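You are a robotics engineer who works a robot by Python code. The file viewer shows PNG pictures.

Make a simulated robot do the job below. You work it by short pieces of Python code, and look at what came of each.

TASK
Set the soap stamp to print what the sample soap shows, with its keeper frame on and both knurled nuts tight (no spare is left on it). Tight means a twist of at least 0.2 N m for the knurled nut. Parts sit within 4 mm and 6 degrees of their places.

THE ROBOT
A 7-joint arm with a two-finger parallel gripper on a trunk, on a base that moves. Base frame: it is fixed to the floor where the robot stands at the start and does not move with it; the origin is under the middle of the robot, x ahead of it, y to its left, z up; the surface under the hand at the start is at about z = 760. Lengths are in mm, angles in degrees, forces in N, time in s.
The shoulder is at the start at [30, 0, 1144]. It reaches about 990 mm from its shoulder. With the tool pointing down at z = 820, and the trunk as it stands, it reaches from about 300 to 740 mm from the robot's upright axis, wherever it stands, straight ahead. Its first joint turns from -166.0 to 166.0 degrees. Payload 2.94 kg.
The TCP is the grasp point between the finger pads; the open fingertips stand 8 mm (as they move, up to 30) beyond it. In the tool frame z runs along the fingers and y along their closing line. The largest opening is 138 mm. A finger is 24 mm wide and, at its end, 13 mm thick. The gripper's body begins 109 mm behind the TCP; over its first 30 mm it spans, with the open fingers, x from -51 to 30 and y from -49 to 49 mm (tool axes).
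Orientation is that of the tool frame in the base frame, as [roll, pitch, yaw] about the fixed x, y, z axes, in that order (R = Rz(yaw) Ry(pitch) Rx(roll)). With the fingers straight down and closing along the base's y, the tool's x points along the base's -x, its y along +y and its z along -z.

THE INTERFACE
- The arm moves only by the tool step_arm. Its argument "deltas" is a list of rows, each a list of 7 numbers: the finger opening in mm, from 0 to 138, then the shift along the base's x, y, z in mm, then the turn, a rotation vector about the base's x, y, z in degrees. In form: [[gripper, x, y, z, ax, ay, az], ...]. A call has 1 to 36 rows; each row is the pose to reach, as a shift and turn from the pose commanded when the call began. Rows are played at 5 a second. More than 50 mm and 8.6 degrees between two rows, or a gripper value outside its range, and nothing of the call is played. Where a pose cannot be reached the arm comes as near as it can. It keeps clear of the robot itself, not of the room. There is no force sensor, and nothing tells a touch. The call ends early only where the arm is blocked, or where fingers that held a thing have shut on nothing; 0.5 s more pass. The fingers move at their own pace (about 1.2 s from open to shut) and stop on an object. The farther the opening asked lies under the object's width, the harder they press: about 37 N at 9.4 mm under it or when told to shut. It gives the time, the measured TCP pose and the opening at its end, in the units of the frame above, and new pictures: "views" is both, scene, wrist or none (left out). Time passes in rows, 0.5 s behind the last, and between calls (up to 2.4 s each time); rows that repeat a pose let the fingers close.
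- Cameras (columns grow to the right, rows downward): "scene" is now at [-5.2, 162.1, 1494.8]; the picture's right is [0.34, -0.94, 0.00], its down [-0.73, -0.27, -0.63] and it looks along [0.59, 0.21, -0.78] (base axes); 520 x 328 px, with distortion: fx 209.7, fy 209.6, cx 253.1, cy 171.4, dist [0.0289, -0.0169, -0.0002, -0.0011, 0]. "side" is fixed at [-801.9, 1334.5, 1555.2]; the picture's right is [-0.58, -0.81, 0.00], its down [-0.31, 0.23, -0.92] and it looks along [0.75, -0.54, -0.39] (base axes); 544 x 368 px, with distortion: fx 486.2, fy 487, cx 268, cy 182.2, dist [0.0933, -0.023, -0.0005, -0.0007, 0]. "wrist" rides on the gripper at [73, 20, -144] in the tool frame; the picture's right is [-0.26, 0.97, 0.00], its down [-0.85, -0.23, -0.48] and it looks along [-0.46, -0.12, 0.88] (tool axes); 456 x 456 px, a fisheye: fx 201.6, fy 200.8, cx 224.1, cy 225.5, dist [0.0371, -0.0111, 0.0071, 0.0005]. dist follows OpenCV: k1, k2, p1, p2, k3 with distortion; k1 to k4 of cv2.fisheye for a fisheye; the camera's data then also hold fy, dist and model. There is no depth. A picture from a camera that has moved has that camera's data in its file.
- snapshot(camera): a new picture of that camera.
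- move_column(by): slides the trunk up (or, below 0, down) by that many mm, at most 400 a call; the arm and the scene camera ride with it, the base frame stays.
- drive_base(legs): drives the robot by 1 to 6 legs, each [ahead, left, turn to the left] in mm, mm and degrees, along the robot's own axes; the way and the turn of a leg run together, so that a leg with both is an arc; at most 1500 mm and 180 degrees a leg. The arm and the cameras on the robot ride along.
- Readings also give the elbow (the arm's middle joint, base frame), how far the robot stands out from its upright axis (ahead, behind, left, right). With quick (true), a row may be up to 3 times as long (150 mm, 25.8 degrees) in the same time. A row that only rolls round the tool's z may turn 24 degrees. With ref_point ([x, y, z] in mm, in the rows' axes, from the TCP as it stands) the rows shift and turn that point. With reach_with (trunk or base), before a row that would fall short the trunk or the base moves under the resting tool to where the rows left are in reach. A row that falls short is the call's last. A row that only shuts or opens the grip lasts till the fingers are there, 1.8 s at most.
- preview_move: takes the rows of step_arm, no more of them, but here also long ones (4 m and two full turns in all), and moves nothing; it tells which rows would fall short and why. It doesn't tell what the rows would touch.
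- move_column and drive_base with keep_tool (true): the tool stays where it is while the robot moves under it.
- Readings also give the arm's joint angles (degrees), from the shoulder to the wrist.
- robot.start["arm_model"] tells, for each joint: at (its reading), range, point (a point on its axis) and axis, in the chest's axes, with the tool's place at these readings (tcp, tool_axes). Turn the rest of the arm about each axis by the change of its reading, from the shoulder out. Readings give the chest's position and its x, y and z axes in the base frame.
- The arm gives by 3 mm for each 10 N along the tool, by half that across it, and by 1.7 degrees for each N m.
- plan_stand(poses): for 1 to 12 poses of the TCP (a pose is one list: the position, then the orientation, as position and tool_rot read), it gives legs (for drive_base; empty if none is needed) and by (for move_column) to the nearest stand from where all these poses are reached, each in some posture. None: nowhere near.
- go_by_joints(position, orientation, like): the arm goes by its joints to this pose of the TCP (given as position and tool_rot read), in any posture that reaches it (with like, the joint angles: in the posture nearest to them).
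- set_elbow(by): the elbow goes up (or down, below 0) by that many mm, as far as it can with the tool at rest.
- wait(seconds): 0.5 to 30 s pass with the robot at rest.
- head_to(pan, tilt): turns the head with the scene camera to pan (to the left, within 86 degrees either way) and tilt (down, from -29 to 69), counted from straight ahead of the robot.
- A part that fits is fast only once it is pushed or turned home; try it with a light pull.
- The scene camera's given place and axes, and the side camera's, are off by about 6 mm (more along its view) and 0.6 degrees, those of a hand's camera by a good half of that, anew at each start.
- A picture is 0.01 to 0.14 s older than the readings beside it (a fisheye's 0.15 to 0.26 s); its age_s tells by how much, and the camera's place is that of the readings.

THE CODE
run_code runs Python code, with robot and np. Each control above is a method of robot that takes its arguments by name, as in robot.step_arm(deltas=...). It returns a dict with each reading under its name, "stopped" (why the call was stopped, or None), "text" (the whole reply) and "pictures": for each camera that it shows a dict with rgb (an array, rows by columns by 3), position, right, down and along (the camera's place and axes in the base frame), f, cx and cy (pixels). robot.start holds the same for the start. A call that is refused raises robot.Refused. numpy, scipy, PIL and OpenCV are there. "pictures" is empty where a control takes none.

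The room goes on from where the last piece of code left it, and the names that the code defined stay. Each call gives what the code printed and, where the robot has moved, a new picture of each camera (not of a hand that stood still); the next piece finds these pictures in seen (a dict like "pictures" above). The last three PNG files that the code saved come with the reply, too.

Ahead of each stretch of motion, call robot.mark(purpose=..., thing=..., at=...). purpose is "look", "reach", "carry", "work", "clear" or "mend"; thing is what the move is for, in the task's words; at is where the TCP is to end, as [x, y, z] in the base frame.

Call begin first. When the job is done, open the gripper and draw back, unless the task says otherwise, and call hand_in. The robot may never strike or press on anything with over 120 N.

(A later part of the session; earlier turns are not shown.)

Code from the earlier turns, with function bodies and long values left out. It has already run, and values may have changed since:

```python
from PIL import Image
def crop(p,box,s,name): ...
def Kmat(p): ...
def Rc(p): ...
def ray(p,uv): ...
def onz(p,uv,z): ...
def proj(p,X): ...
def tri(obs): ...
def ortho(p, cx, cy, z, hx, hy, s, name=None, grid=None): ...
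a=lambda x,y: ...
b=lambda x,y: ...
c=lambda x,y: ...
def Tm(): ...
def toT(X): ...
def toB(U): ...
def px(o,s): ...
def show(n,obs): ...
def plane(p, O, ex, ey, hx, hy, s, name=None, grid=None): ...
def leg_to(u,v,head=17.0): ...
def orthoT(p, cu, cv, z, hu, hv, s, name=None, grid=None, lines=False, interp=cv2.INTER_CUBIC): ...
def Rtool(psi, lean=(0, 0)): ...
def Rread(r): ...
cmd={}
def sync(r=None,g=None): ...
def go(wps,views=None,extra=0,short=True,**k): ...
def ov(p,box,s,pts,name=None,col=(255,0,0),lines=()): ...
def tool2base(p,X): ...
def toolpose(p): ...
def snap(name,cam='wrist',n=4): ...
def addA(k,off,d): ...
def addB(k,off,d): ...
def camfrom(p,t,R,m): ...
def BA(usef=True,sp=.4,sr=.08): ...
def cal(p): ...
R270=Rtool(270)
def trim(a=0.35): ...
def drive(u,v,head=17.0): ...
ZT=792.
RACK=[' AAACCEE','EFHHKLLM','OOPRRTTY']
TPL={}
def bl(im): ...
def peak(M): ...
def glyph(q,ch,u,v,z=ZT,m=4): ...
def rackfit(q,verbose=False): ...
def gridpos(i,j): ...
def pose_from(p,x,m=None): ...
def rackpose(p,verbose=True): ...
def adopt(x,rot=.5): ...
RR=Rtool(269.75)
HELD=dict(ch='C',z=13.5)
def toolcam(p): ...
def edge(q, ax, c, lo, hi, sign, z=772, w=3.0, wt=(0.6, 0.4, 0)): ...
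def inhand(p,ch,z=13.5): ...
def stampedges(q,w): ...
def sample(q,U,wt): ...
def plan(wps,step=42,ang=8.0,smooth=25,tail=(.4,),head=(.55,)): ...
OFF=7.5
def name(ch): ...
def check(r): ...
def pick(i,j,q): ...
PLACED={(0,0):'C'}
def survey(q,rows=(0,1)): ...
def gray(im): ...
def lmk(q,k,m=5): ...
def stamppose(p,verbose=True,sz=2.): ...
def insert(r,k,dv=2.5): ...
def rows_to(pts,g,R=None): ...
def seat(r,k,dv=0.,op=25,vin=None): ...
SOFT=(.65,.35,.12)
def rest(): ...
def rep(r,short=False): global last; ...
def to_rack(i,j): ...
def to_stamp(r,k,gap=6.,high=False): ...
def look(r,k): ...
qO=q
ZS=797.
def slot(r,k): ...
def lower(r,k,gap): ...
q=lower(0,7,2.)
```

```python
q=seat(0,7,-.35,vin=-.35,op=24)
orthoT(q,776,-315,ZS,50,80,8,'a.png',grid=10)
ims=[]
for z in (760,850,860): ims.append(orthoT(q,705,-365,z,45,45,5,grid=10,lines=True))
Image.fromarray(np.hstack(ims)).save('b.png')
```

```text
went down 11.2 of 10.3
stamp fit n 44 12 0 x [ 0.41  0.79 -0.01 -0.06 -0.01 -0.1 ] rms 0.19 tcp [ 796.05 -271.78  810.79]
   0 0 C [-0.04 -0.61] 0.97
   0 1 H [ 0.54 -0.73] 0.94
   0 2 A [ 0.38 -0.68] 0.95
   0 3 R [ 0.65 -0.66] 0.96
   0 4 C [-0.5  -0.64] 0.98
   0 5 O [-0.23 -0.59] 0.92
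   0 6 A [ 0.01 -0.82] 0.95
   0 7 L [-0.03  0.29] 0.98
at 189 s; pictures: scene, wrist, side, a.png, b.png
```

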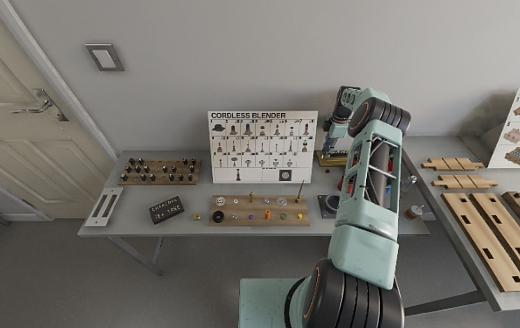

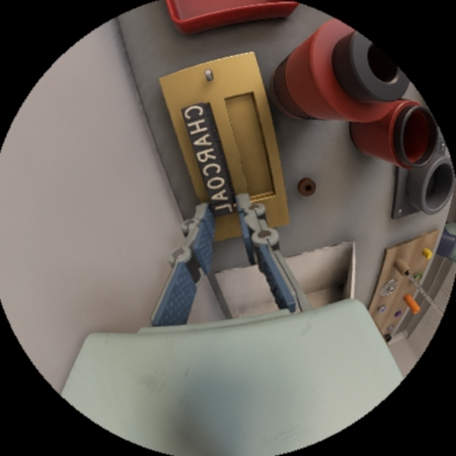

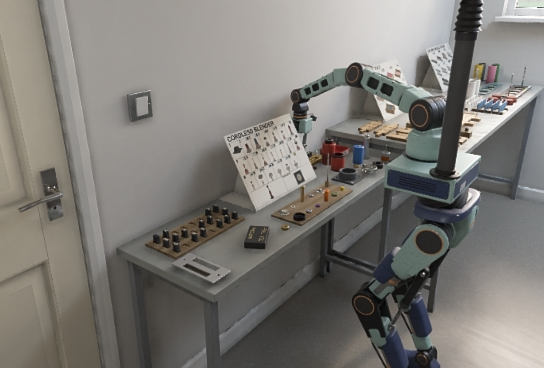

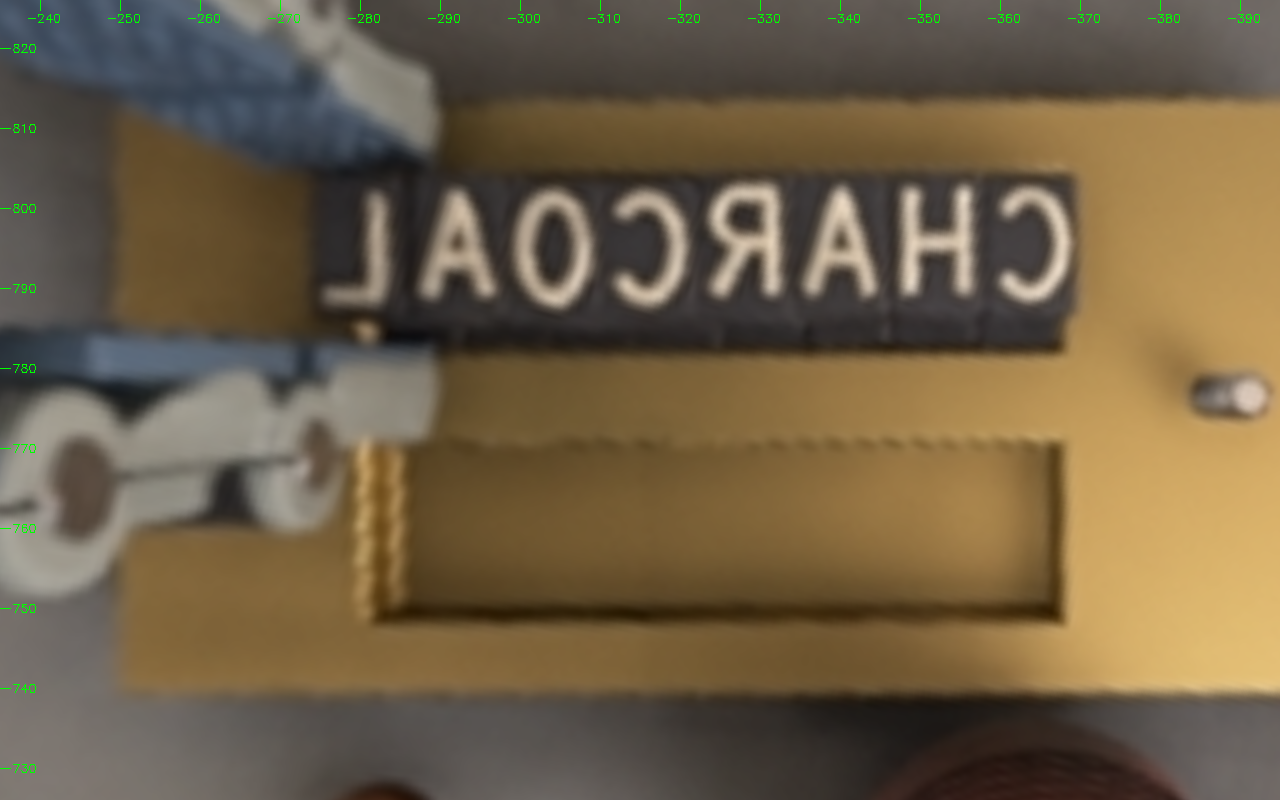

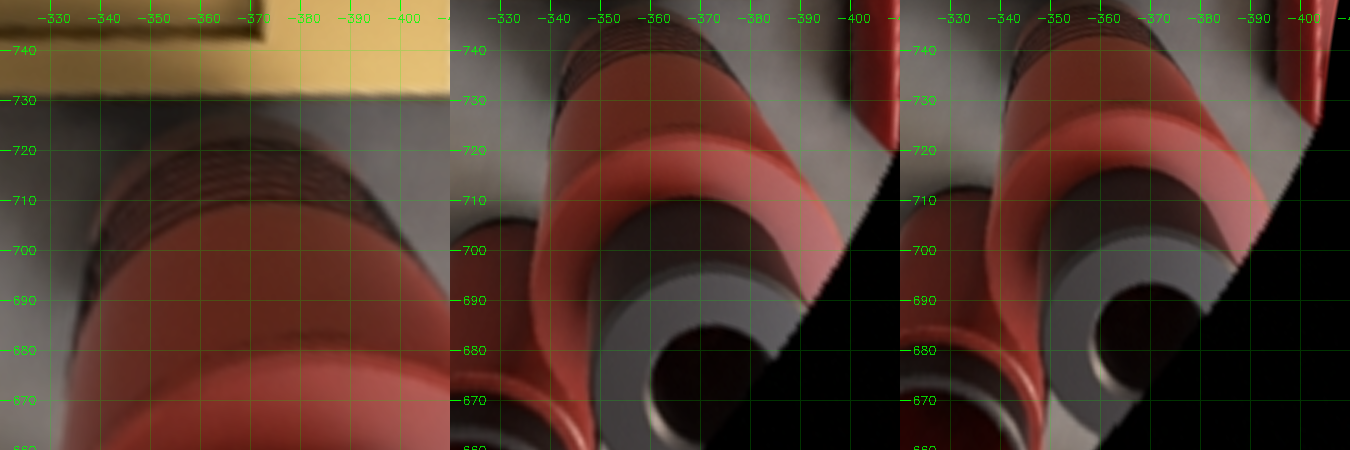

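```python
TPL['F']=orthoT(qO,*gridpos(1,1),ZT,9,6.5,6)
cmd['g']=24
_to_rack=to_rack
def to_rack(i,j):
    u,v=gridpos(i,j); v+=OFF; ch=RACK[i][j]
    robot.mark(purpose='reach',thing=name(ch),at=list(toB([u,v,806])))
    cu,cv,cz=toT(cmd['p'])
    check(go([([cu,cv,870],None,None),([750,-265,930],None,28),([680,-200,950],R270,None)],head=(.4,.7))); trim()
    check(drive(118,v-265))
    cu,cv,cz=toT(cmd['p']); w=[]
    if cv<255: w.append(([680,265,950],RR,None))
    w+=[([min(u,705),float(np.clip((v+max(cv,265))/2+20,349,v)),910],RR,None),([u,v,862],RR,None),([u,v,829],RR,None)]
    check(go(w,tail=SOFT)); rest(); trim()
    p=snap('hov%d%d'%(i,j)); q,x=rackpose(p); adopt(x); return q
q=to_rack(2,6); pick(2,6,q); q=to_stamp(1,2,gap=1)
q=seat(1,2,1.,op=24)
orthoT(q,776,-325,ZS,60,80,8,'a.png',grid=10)
```

```text
rack fit n 9 x [ 1.1   0.76 -1.1   0.16  0.07 -0.18] rms px 0.08
target T [ 0.04 -0.11] 0.96
rack fit n 6 x [-0.23 -1.05 -0.56  0.03 -0.02  0.17] rms px 0.06
held T [ 7.28 -0.09 13.74] 0.96 w 17.9
stamp fit n 21 10 1 x [ 2.41 -1.59 -0.27 -0.13  0.02 -0.22] rms 0.24 tcp [ 760.08 -333.51  823.13]
in hand [ 7.26 -0.05 13.74] 0.96
type off place [ 2.47 -1.21 12.41]
went down 14.0 of 12.4
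stamp fit n 19 11 1 x [-0.48  0.79 -0.21 -0.1  -0.07 -0.14] rms 0.17 tcp [ 757.11 -330.55  810.24]
   1 2 T [-0.11  1.62] 0.97
at 209 s; pictures: scene, wrist, side, a.png
```

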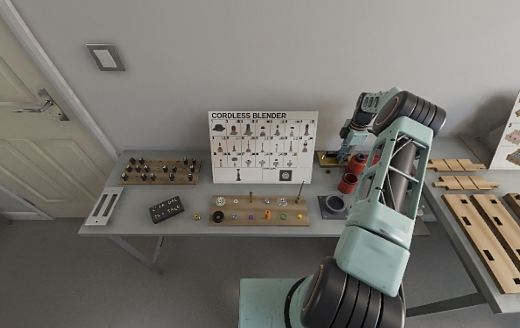

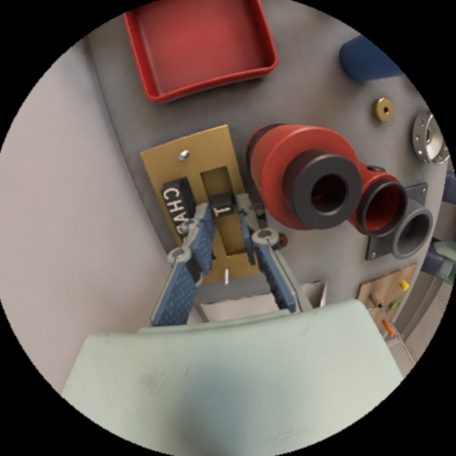

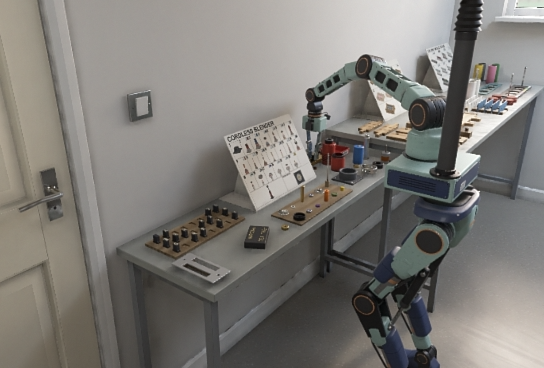

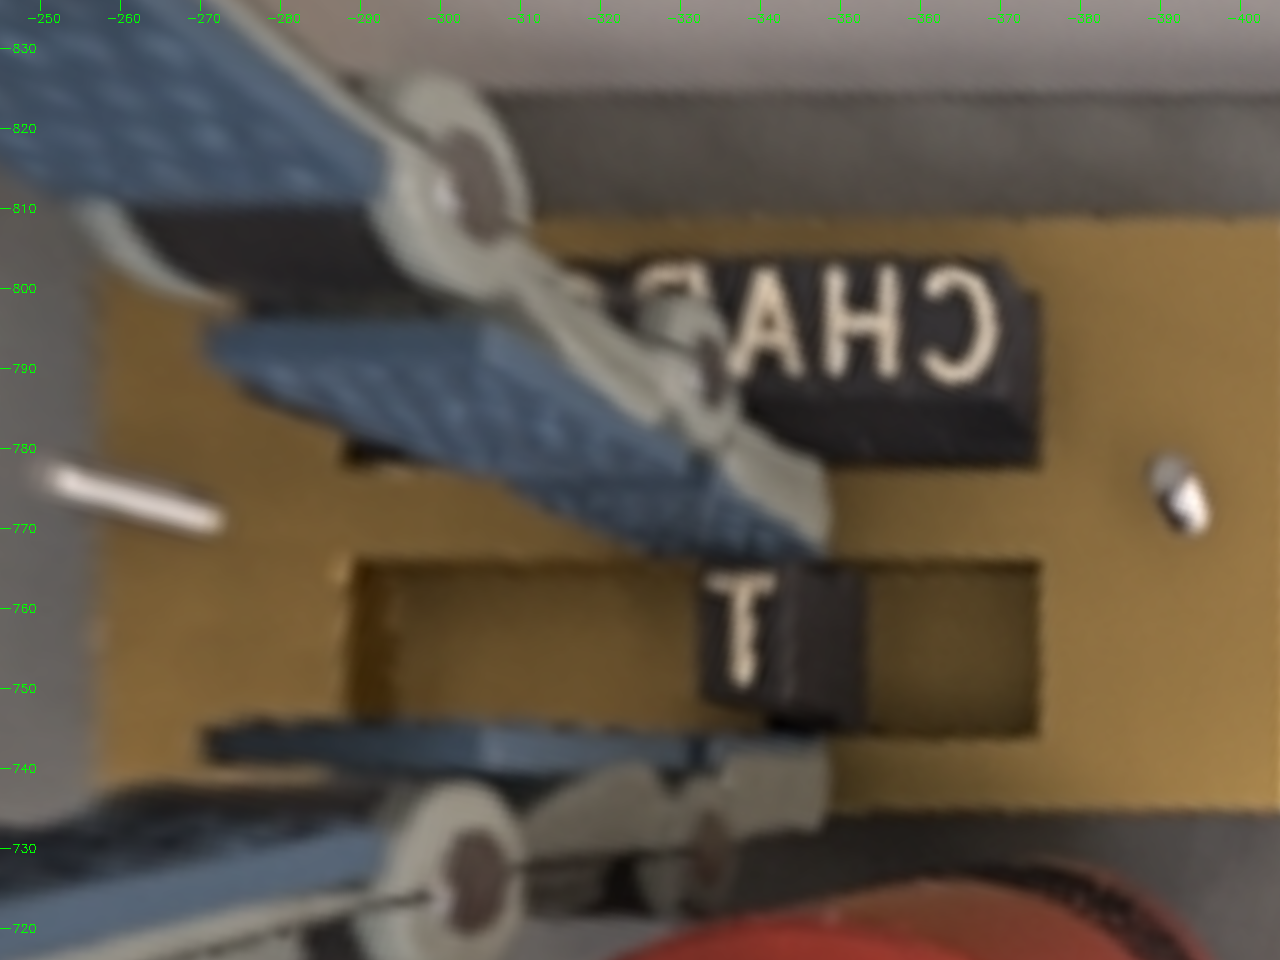

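```python
q=to_rack(0,7); pick(0,7,q); q=to_stamp(1,2,gap=19.5)
PLACED[(1,1)]='T'
q=seat(1,2,1.,op=24)
orthoT(q,776,-325,ZS,60,80,8,'a.png',grid=10)
```

```text
rack fit n 5 x [ 0.28  0.4  -1.35  0.02  0.01  0.01] rms px 0.09
target E [-0.05 -0.23] 0.92
rack fit n 3 x [ 1.05 -0.04  0.28  0.11  0.03  0.01] rms px 0.05
held E [ 7.73  0.33 14.58] 0.83 w 17.8
stamp fit n 18 10 1 x [ 0.46 -1.29 -1.12 -0.06 -0.01 -0.26] rms 0.23 tcp [ 757.37 -313.78  822.72]
in hand [ 7.77  0.3  14.58] 0.9
type off place [-0.4  18.05 11.15]
went down 10.9 of 11.1
stamp fit n 15 11 1 x [-0.15 -0.62  0.89 -0.17 -0.03 -0.27] rms 0.17 tcp [ 757.61 -331.46  812.17]
   1 1 T [0.38 0.16] 0.97
   1 2 E [-0.1   0.38] 0.88
at 230 s; pictures: scene, wrist, side, a.png
```

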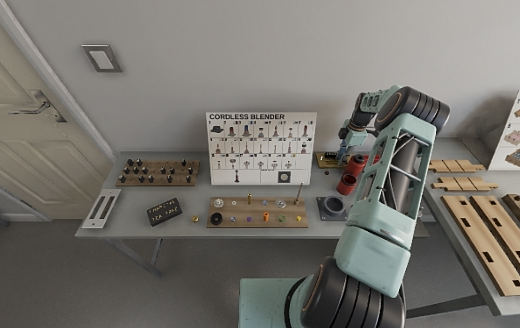

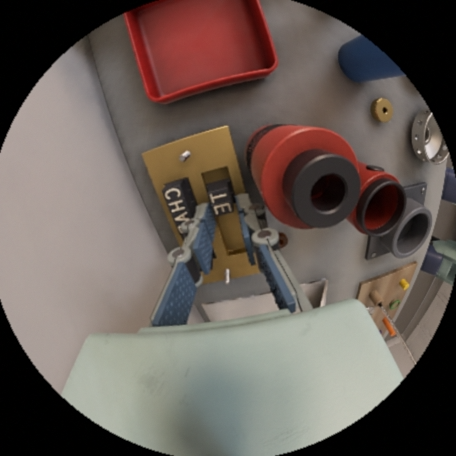

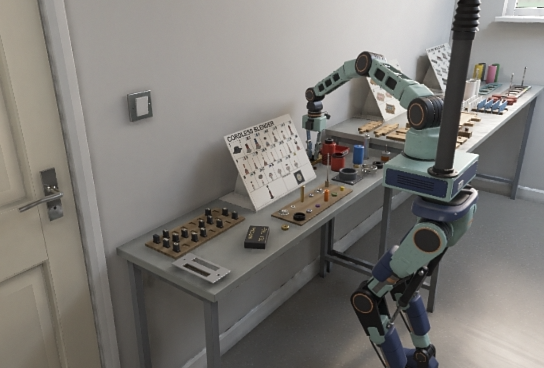

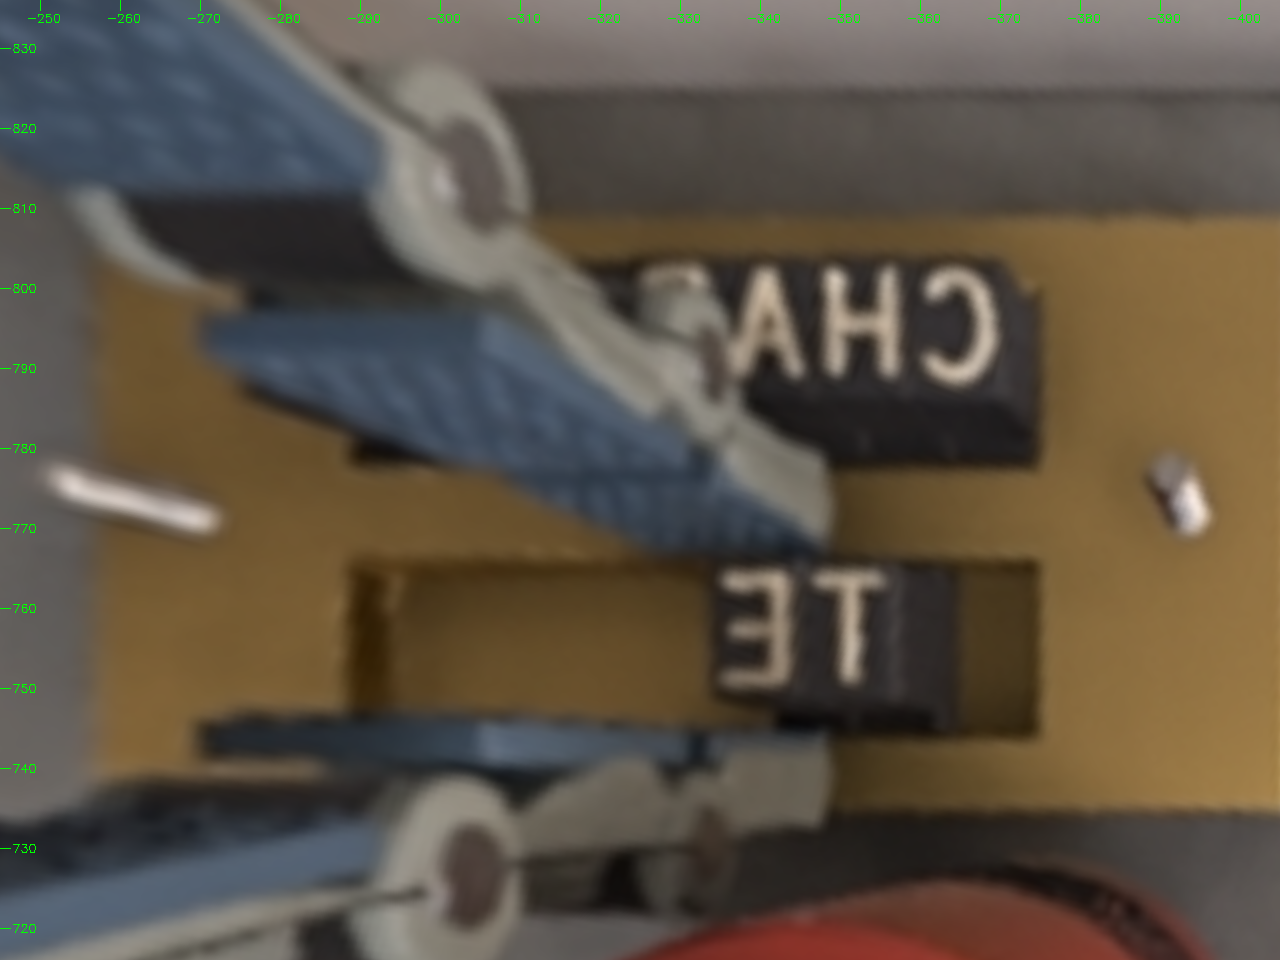

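```python
q=to_rack(0,1); pick(0,1,q); q=to_stamp(1,2,gap=18.5)
PLACED[(1,0)]='T';PLACED[(1,1)]='E'
q=seat(1,2,.2,op=24)
orthoT(q,776,-325,ZS,60,80,8,'a.png',grid=10)
q=to_rack(0,0)
orthoT(q,708,590,ZT,70,70,7,'b.png',grid=10)
```

```text
rack fit n 10 x [-1.26  0.53 -0.8  -0.04  0.05  0.09] rms px 0.07
target A [0.04 0.07] 0.96
rack fit n 9 x [ 1.15  0.62 -0.91 -0.    0.22 -0.37] rms px 0.12
held A [ 8.2   0.   13.39] 0.91 w 18.2
stamp fit n 15 10 1 x [ 0.86  0.05 -0.28 -0.1   0.04 -0.26] rms 0.23 tcp [ 758.74 -312.72  822.85]
in hand [ 8.14 -0.06 13.39] 0.87
type off place [ 1.09 18.75 12.47]
went down 14.3 of 12.5
stamp fit n 12 8 1 x [-2.07 -1.66 -1.03 -0.   -0.14 -0.36] rms 0.17 tcp [ 755.51 -332.93  809.06]
   1 0 T [ 0.15 -0.55] 0.98
   1 1 E [-0.18 -0.36] 0.95
   1 2 A [-0.25 -0.64] 0.92
rack fit n 7 x [ 0.75 -1.93 -2.05 -0.02 -0.01 -0.16] rms px 0.1
at 265 s; pictures: scene, wrist, side, a.png, b.png
```

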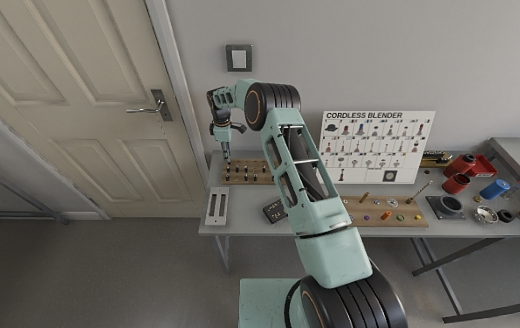

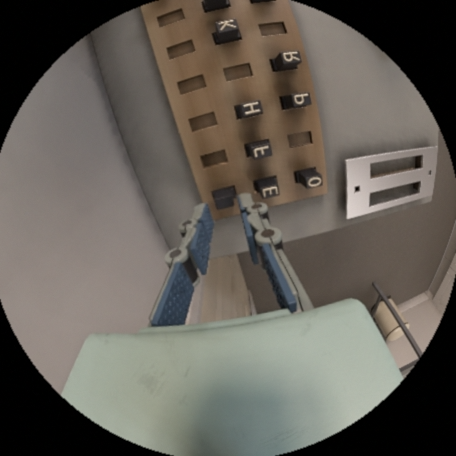

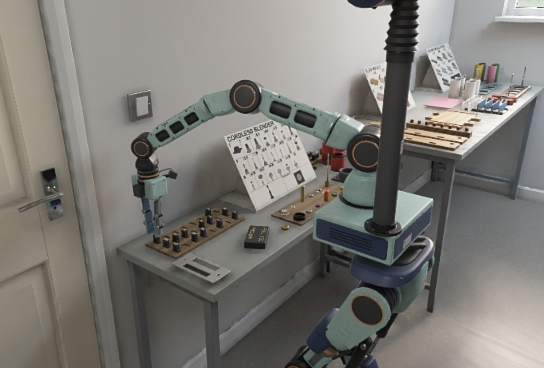

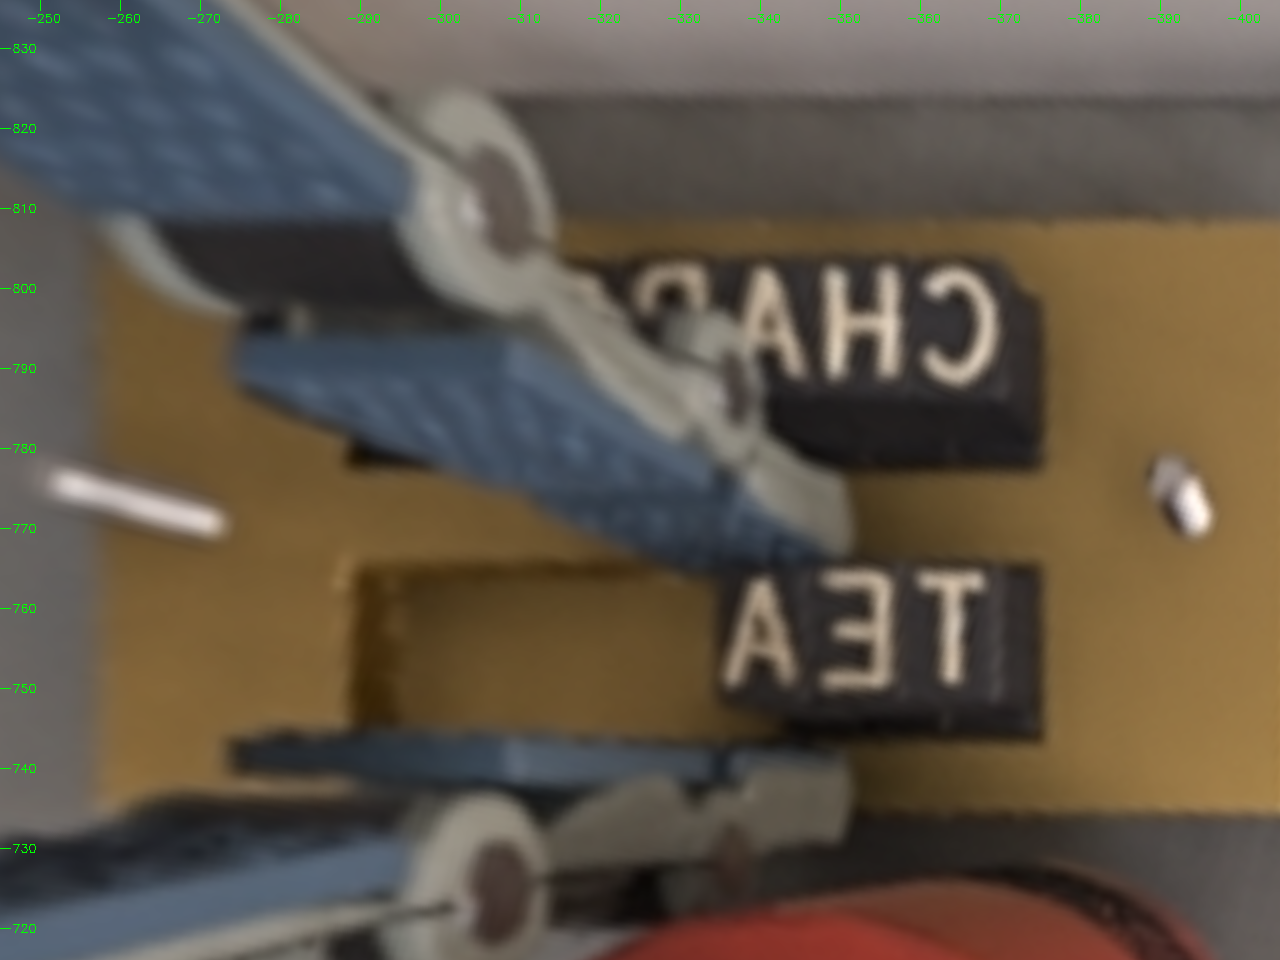

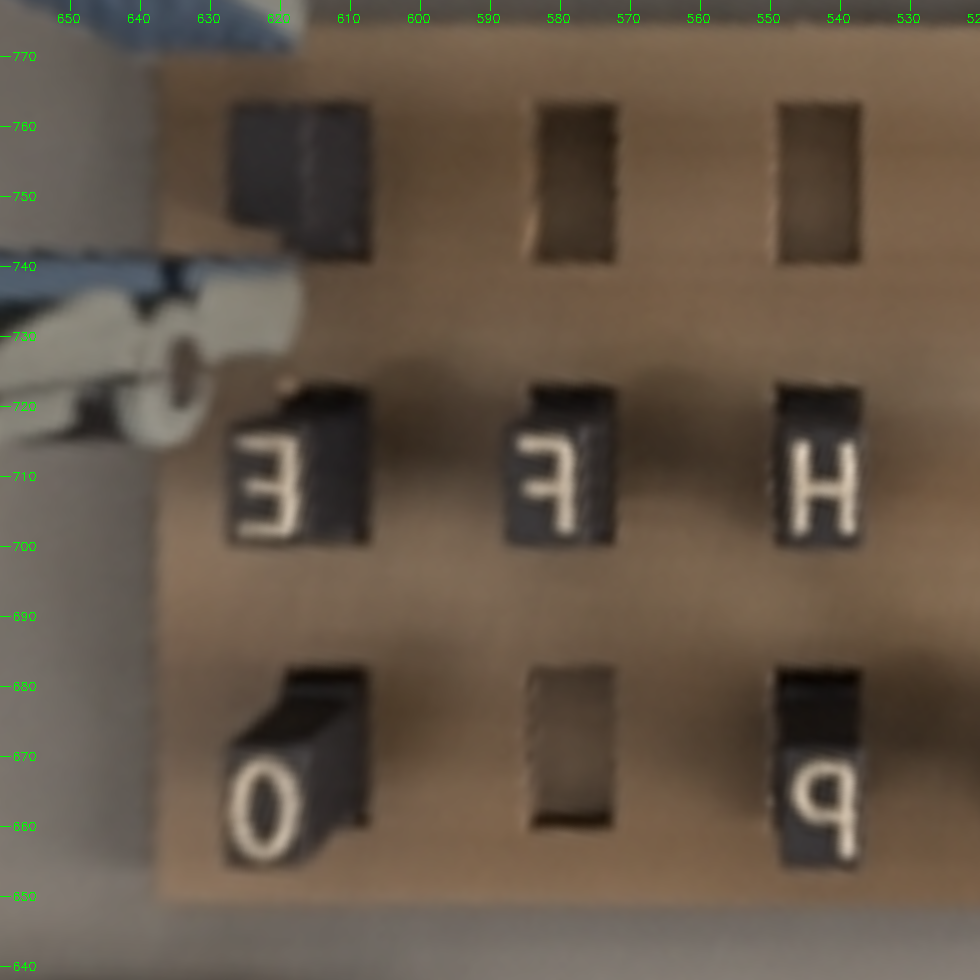

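```python
pick(0,0,q); HELD['h'][1]=0.; q=to_stamp(1,3)
q=seat(1,3,-.2,op=24)
orthoT(q,776,-325,ZS,60,80,8,'a.png',grid=10)
q=to_rack(2,5); pick(2,5,q); q=to_stamp(1,4)
q=seat(1,4,-.3,op=24)
orthoT(q,776,-325,ZS,60,80,8,'b.png',grid=10)
```

```text
rack fit n 7 x [-0.61  0.92 -0.52  0.04  0.08  0.3 ] rms px 0.12
held   [ 8.42  0.28 13.77] 1.0 w 18.0
stamp fit n 12 7 1 x [ 0.74  2.16  0.03 -0.1  -0.05 -0.38] rms 0.21 tcp [ 757.8  -309.54  822.85]
type off place [ 0.15  9.61 12.09]
went down 10.2 of 12.1
stamp fit n 13 8 1 x [ 0.57  0.03  1.53 -0.11 -0.    0.1 ] rms 0.18 tcp [ 758.18 -319.34  812.01]
   1 0 T [ 0.23 -0.57] 0.97
   1 1 E [-0.11 -0.43] 0.93
   1 2 A [-0.21 -0.74] 0.91
rack fit n 9 x [ 0.22 -1.68 -0.6  -0.16  0.   -0.04] rms px 0.06
target T [ 0.   -0.08] 0.97
rack fit n 7 x [-0.52 -0.58  0.    0.07 -0.01 -0.17] rms px 0.04
held T [ 7.13 -0.15 14.3 ] 0.96 w 17.9
stamp fit n 13 7 1 x [ 1.08 -0.21 -0.67 -0.08 -0.07 -0.33] rms 0.25 tcp [ 757.98 -302.56  823.17]
in hand [ 7.13 -0.19 14.3 ] 0.94
type off place [ 0.45  5.86 11.89]
went down 11.8 of 11.9
stamp fit n 13 8 1 x [ 1.53  0.18  0.31 -0.08 -0.04  0.09] rms 0.15 tcp [ 759.05 -308.59  811.32]
   1 0 T [ 0.13 -0.96] 0.98
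   1 1 E [-0.18 -0.86] 0.96
   1 2 A [-0.44 -1.16] 0.94
   1 4 T [ 0.3  -1.09] 0.95
at 300 s; pictures: scene, wrist, side, a.png, b.png
```

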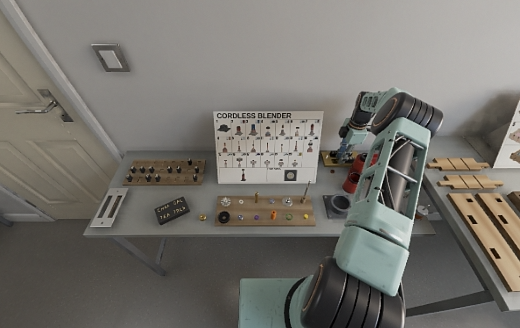

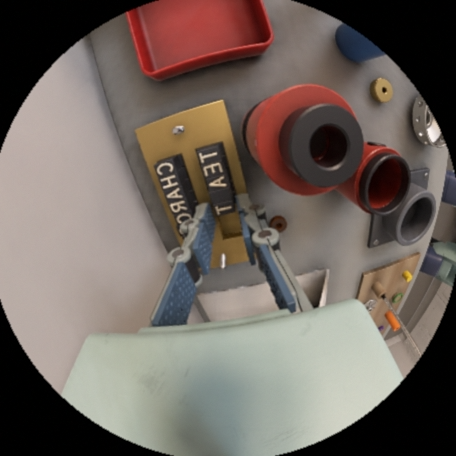

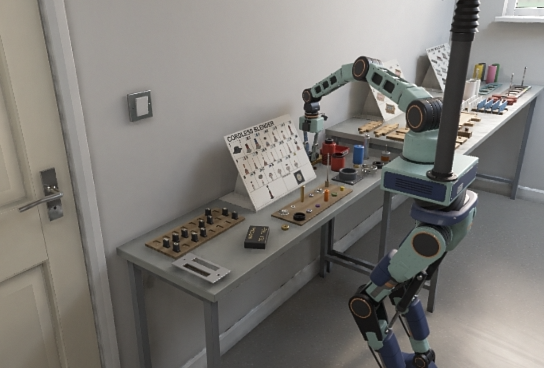

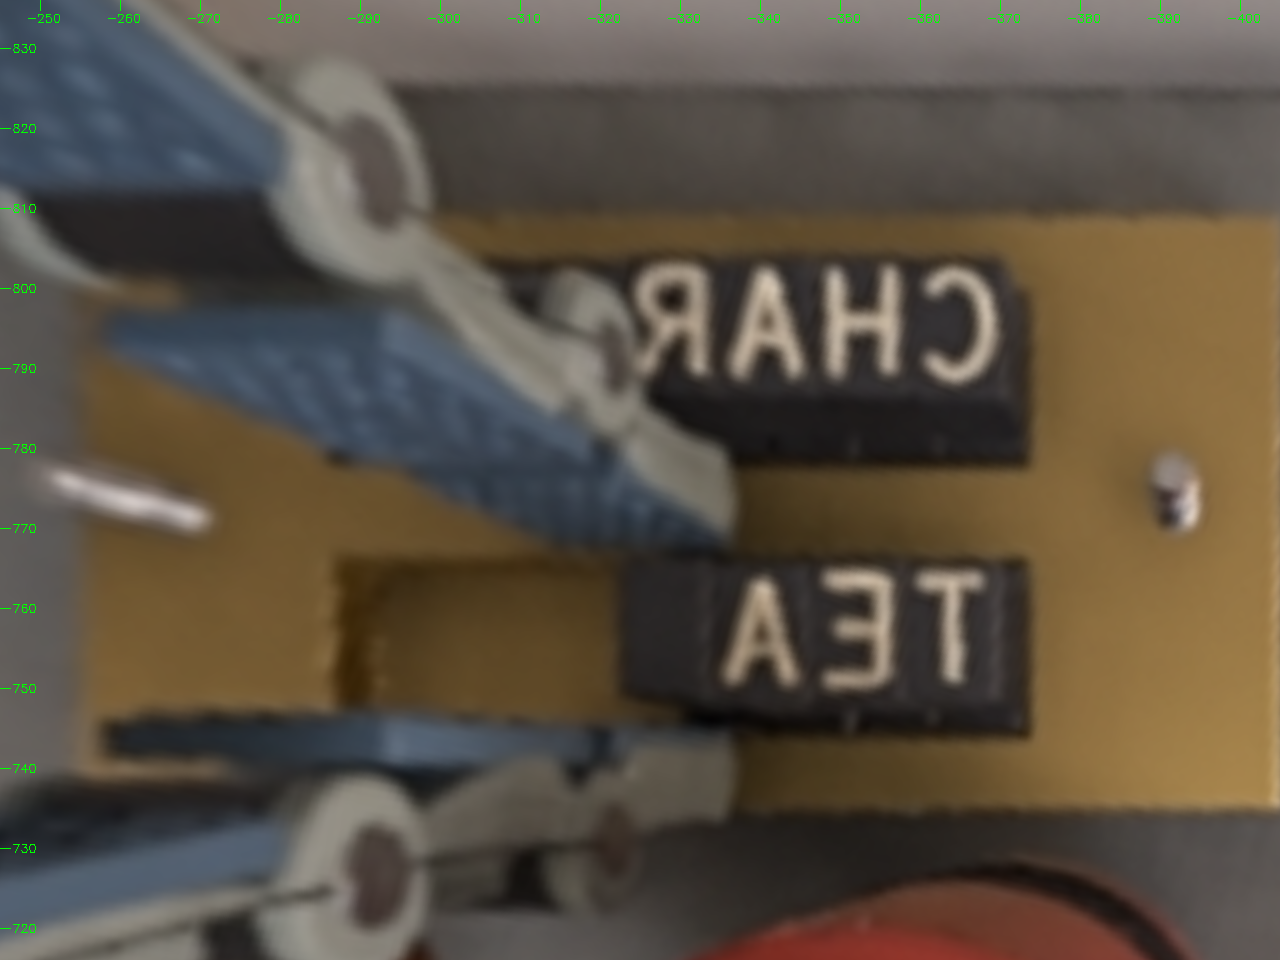

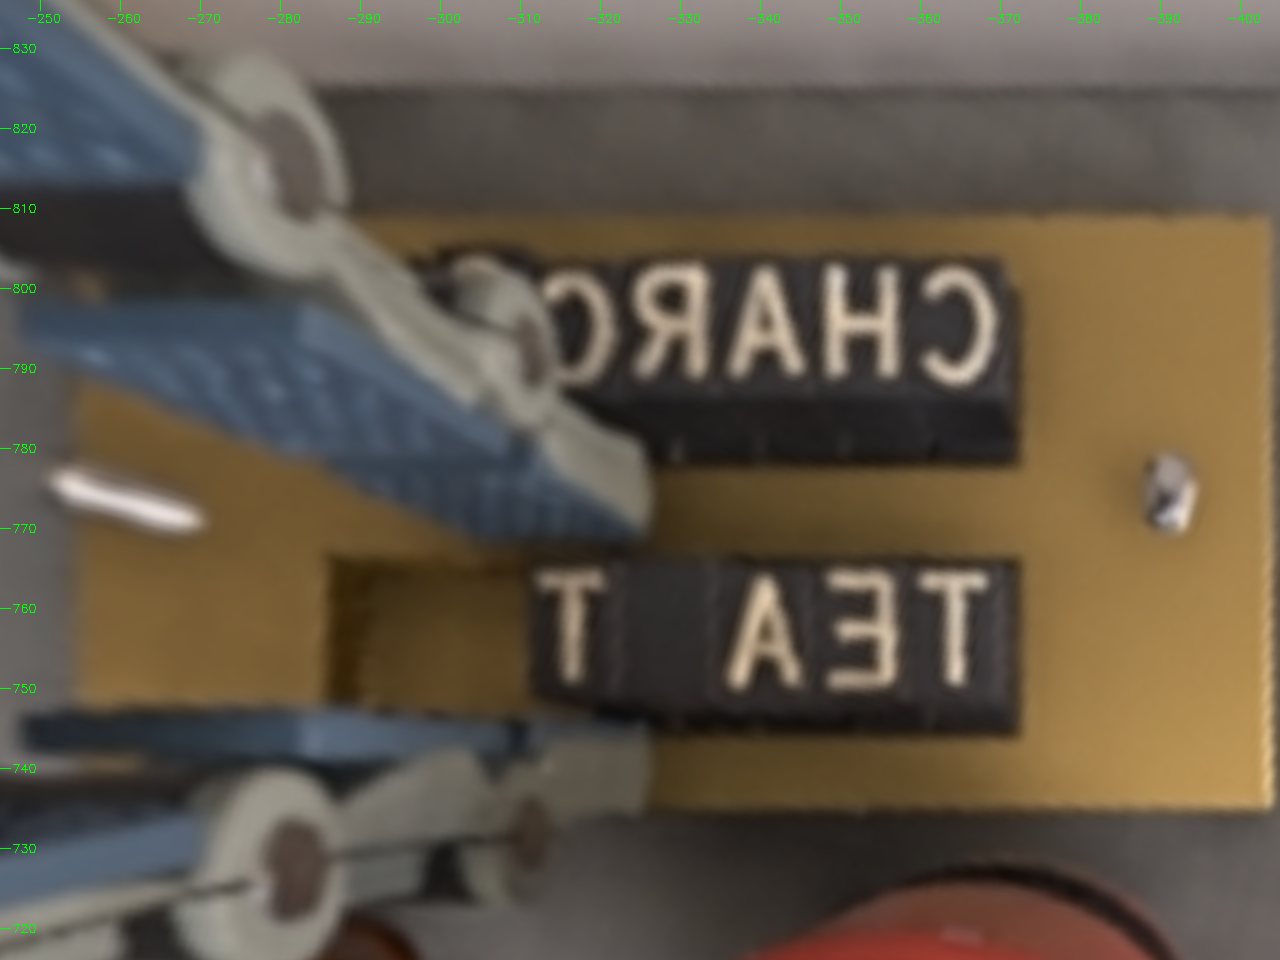

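```python
q=to_rack(2,3); pick(2,3,q); q=to_stamp(1,5)
q=seat(1,5,-.6,op=24)
q=to_rack(0,6); pick(0,6,q); q=to_stamp(1,6,gap=5)
q=seat(1,6,-1.1,op=24)
orthoT(q,776,-325,ZS,60,80,8,'b.png',grid=10)
```

```text
rack fit n 7 x [ 1.4  -0.54 -0.77  0.05 -0.1  -0.07] rms px 0.1
target R [-0.01 -0.04] 0.96
rack fit n 7 x [-0.35 -1.25 -0.59  0.19  0.14 -0.07] rms px 0.12
held R [ 6.15  0.05 13.71] 0.93 w 17.8
stamp fit n 14 7 1 x [ 2.   -0.63  0.85 -0.1  -0.13 -0.26] rms 0.18 tcp [ 759.31 -291.88  823.67]
in hand [ 6.14  0.04 13.71] 0.9
type off place [ 1.7   5.54 12.98]
went down 11.5 of 13.0
stamp fit n 11 8 1 x [-0.67 -0.13 -0.81 -0.57  0.    0.01] rms 0.25 tcp [ 756.96 -298.19  809.6 ]
   1 0 T [ 0.07 -0.91] 0.98
   1 1 E [-0.3  -0.78] 0.95
   1 2 A [-0.54 -1.05] 0.94
   1 4 T [ 0.27 -1.16] 0.96
   1 5 R [-0.39 -1.36] 0.86
rack fit n 4 x [-0.38 -0.97 -1.62  0.01 -0.07  0.1 ] rms px 0.05
target E [ 0.05 -0.07] 0.97
rack fit n 4 x [-0.69 -0.91 -0.22 -0.05 -0.   -0.23] rms px 0.04
held E [ 6.67  0.26 14.08] 0.82 w 18.3
stamp fit n 17 6 1 x [ 0.51  2.48  0.78  0.03 -0.07 -0.08] rms 0.15 tcp [ 756.99 -276.31  824.71]
in hand [ 6.77  0.27 14.08] 0.87
type off place [-0.74  8.52 13.63]
went down 12.3 of 13.6
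stamp fit n 13 8 1 x [ 0.09 -2.15  0.51 -0.19 -0.06 -0.1 ] rms 0.21 tcp [ 757.83 -288.07  811.29]
   1 0 T [-0.08 -1.23] 0.96
   1 1 E [-0.29 -1.12] 0.95
   1 2 A [-0.49 -1.25] 0.94
   1 4 T [ 0.21 -1.34] 0.96
   1 5 R [-0.39 -1.36] 0.88
   1 6 E [-0.25 -1.11] 0.86
at 343 s; pictures: scene, wrist, side, b.png
```

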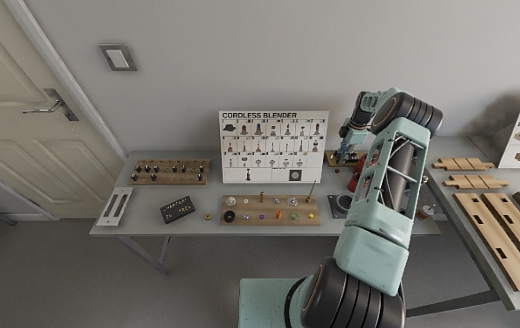

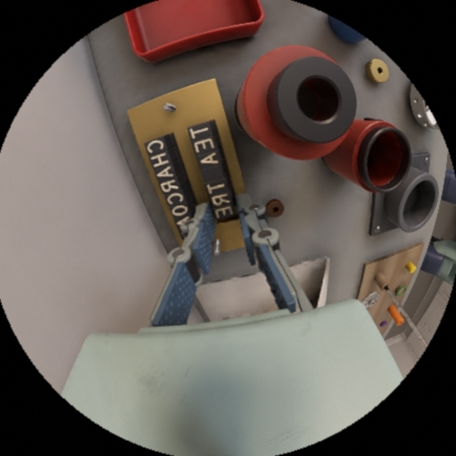

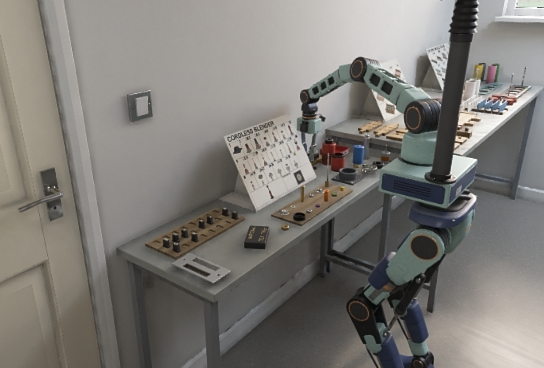

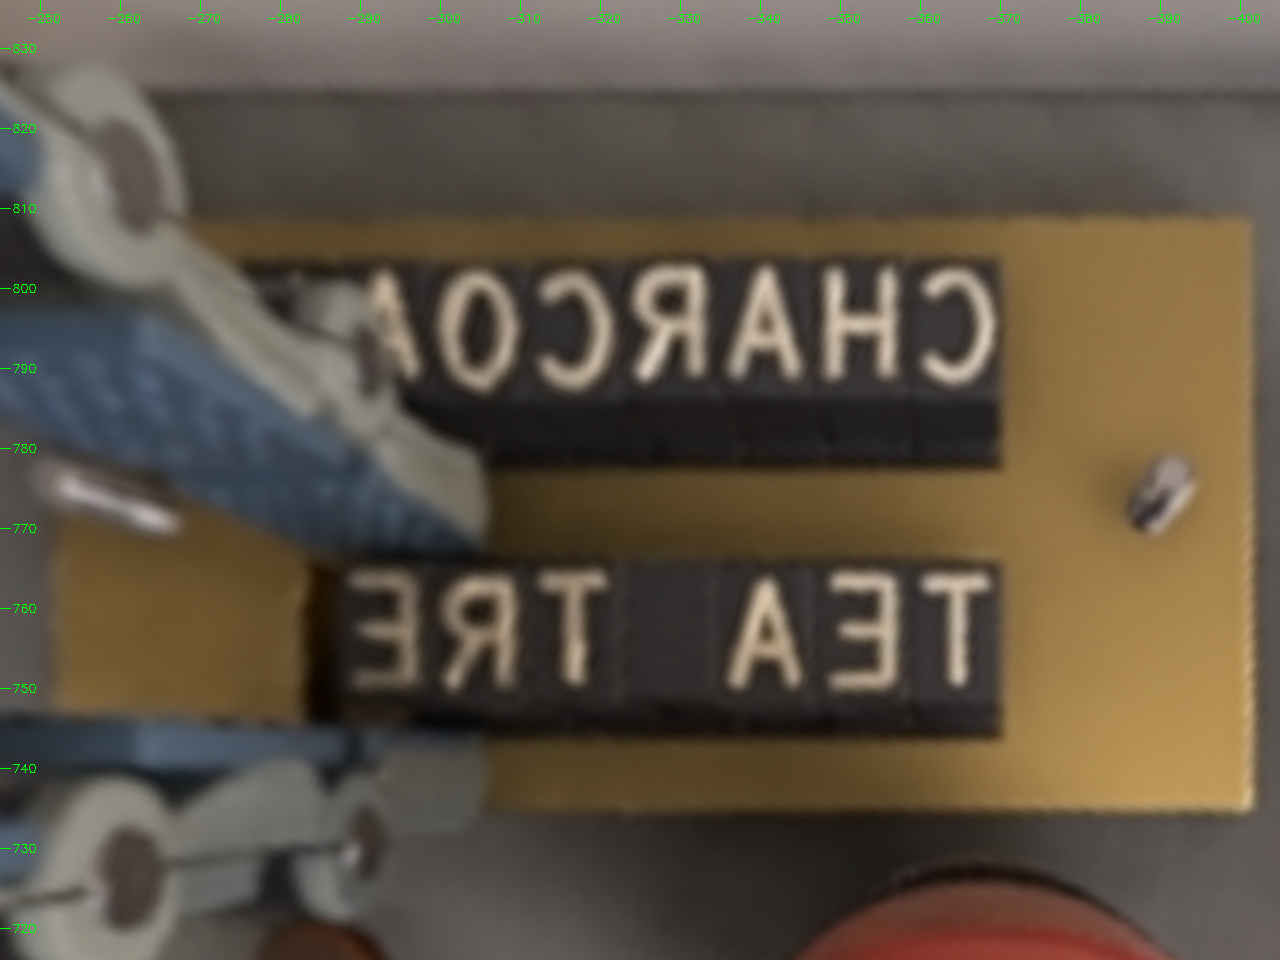

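```python
q=to_rack(1,0); qE=q; pick(1,0,q); q=to_stamp(1,7,gap=2,high=True)
q=lower(1,7,1.5); survey(q)
orthoT(q,776,-315,ZS,60,80,8,'a.png',grid=10)
orthoT(qE,532,648,774,100,55,7,'b.png',grid=10)
```

```text
rack fit n 6 x [ 2.47 -0.75 -2.87  0.09 -0.01 -0.07] rms px 0.12
target E [-0.25 -0.03] 0.92
rack fit n 5 x [-0.72  0.31 -0.32  0.04  0.05 -0.02] rms px 0.1
held E [ 8.04  0.41 13.98] 0.88 w 18.0
stamp fit n 18 6 1 x [ 0.42 -0.21  0.66  0.01 -0.11 -0.32] rms 0.14 tcp [ 757.6  -269.62  849.68]
in hand [ 8.06  0.46 13.98] 0.89
type off place [-0.26  1.92 38.7 ]
stamp fit n 17 6 1 x [ 0.49 -1.54 -0.02  0.05 -0.12  0.06] rms 0.09 tcp [ 758.33 -272.68  821.96]
in hand [ 8.01  0.47 13.98] 0.89
type off place [ 0.52 -1.08 10.97]
   0 0 C [-0.18 -0.93] 0.98
   0 1 H [ 0.4  -0.97] 0.94
   0 2 A [ 0.27 -0.94] 0.96
   0 3 R [ 0.58 -0.89] 0.96
   0 4 C [-0.54 -0.83] 0.97
   0 5 O [-0.27 -0.7 ] 0.93
   0 6 A [ 0.24 -0.74] 0.96
   0 7 L [0.13 0.31] 0.95
   1 0 T [ 0.06 -1.14] 0.96
   1 1 E [-0.28 -0.91] 0.95
   1 2 A [-0.61 -1.05] 0.95
   1 4 T [ 0.23 -1.01] 0.97
   1 5 R [-0.27 -0.9 ] 0.92
   1 6 E [-0.2  -0.77] 0.89
at 365 s; pictures: scene, wrist, side, a.png, b.png
```

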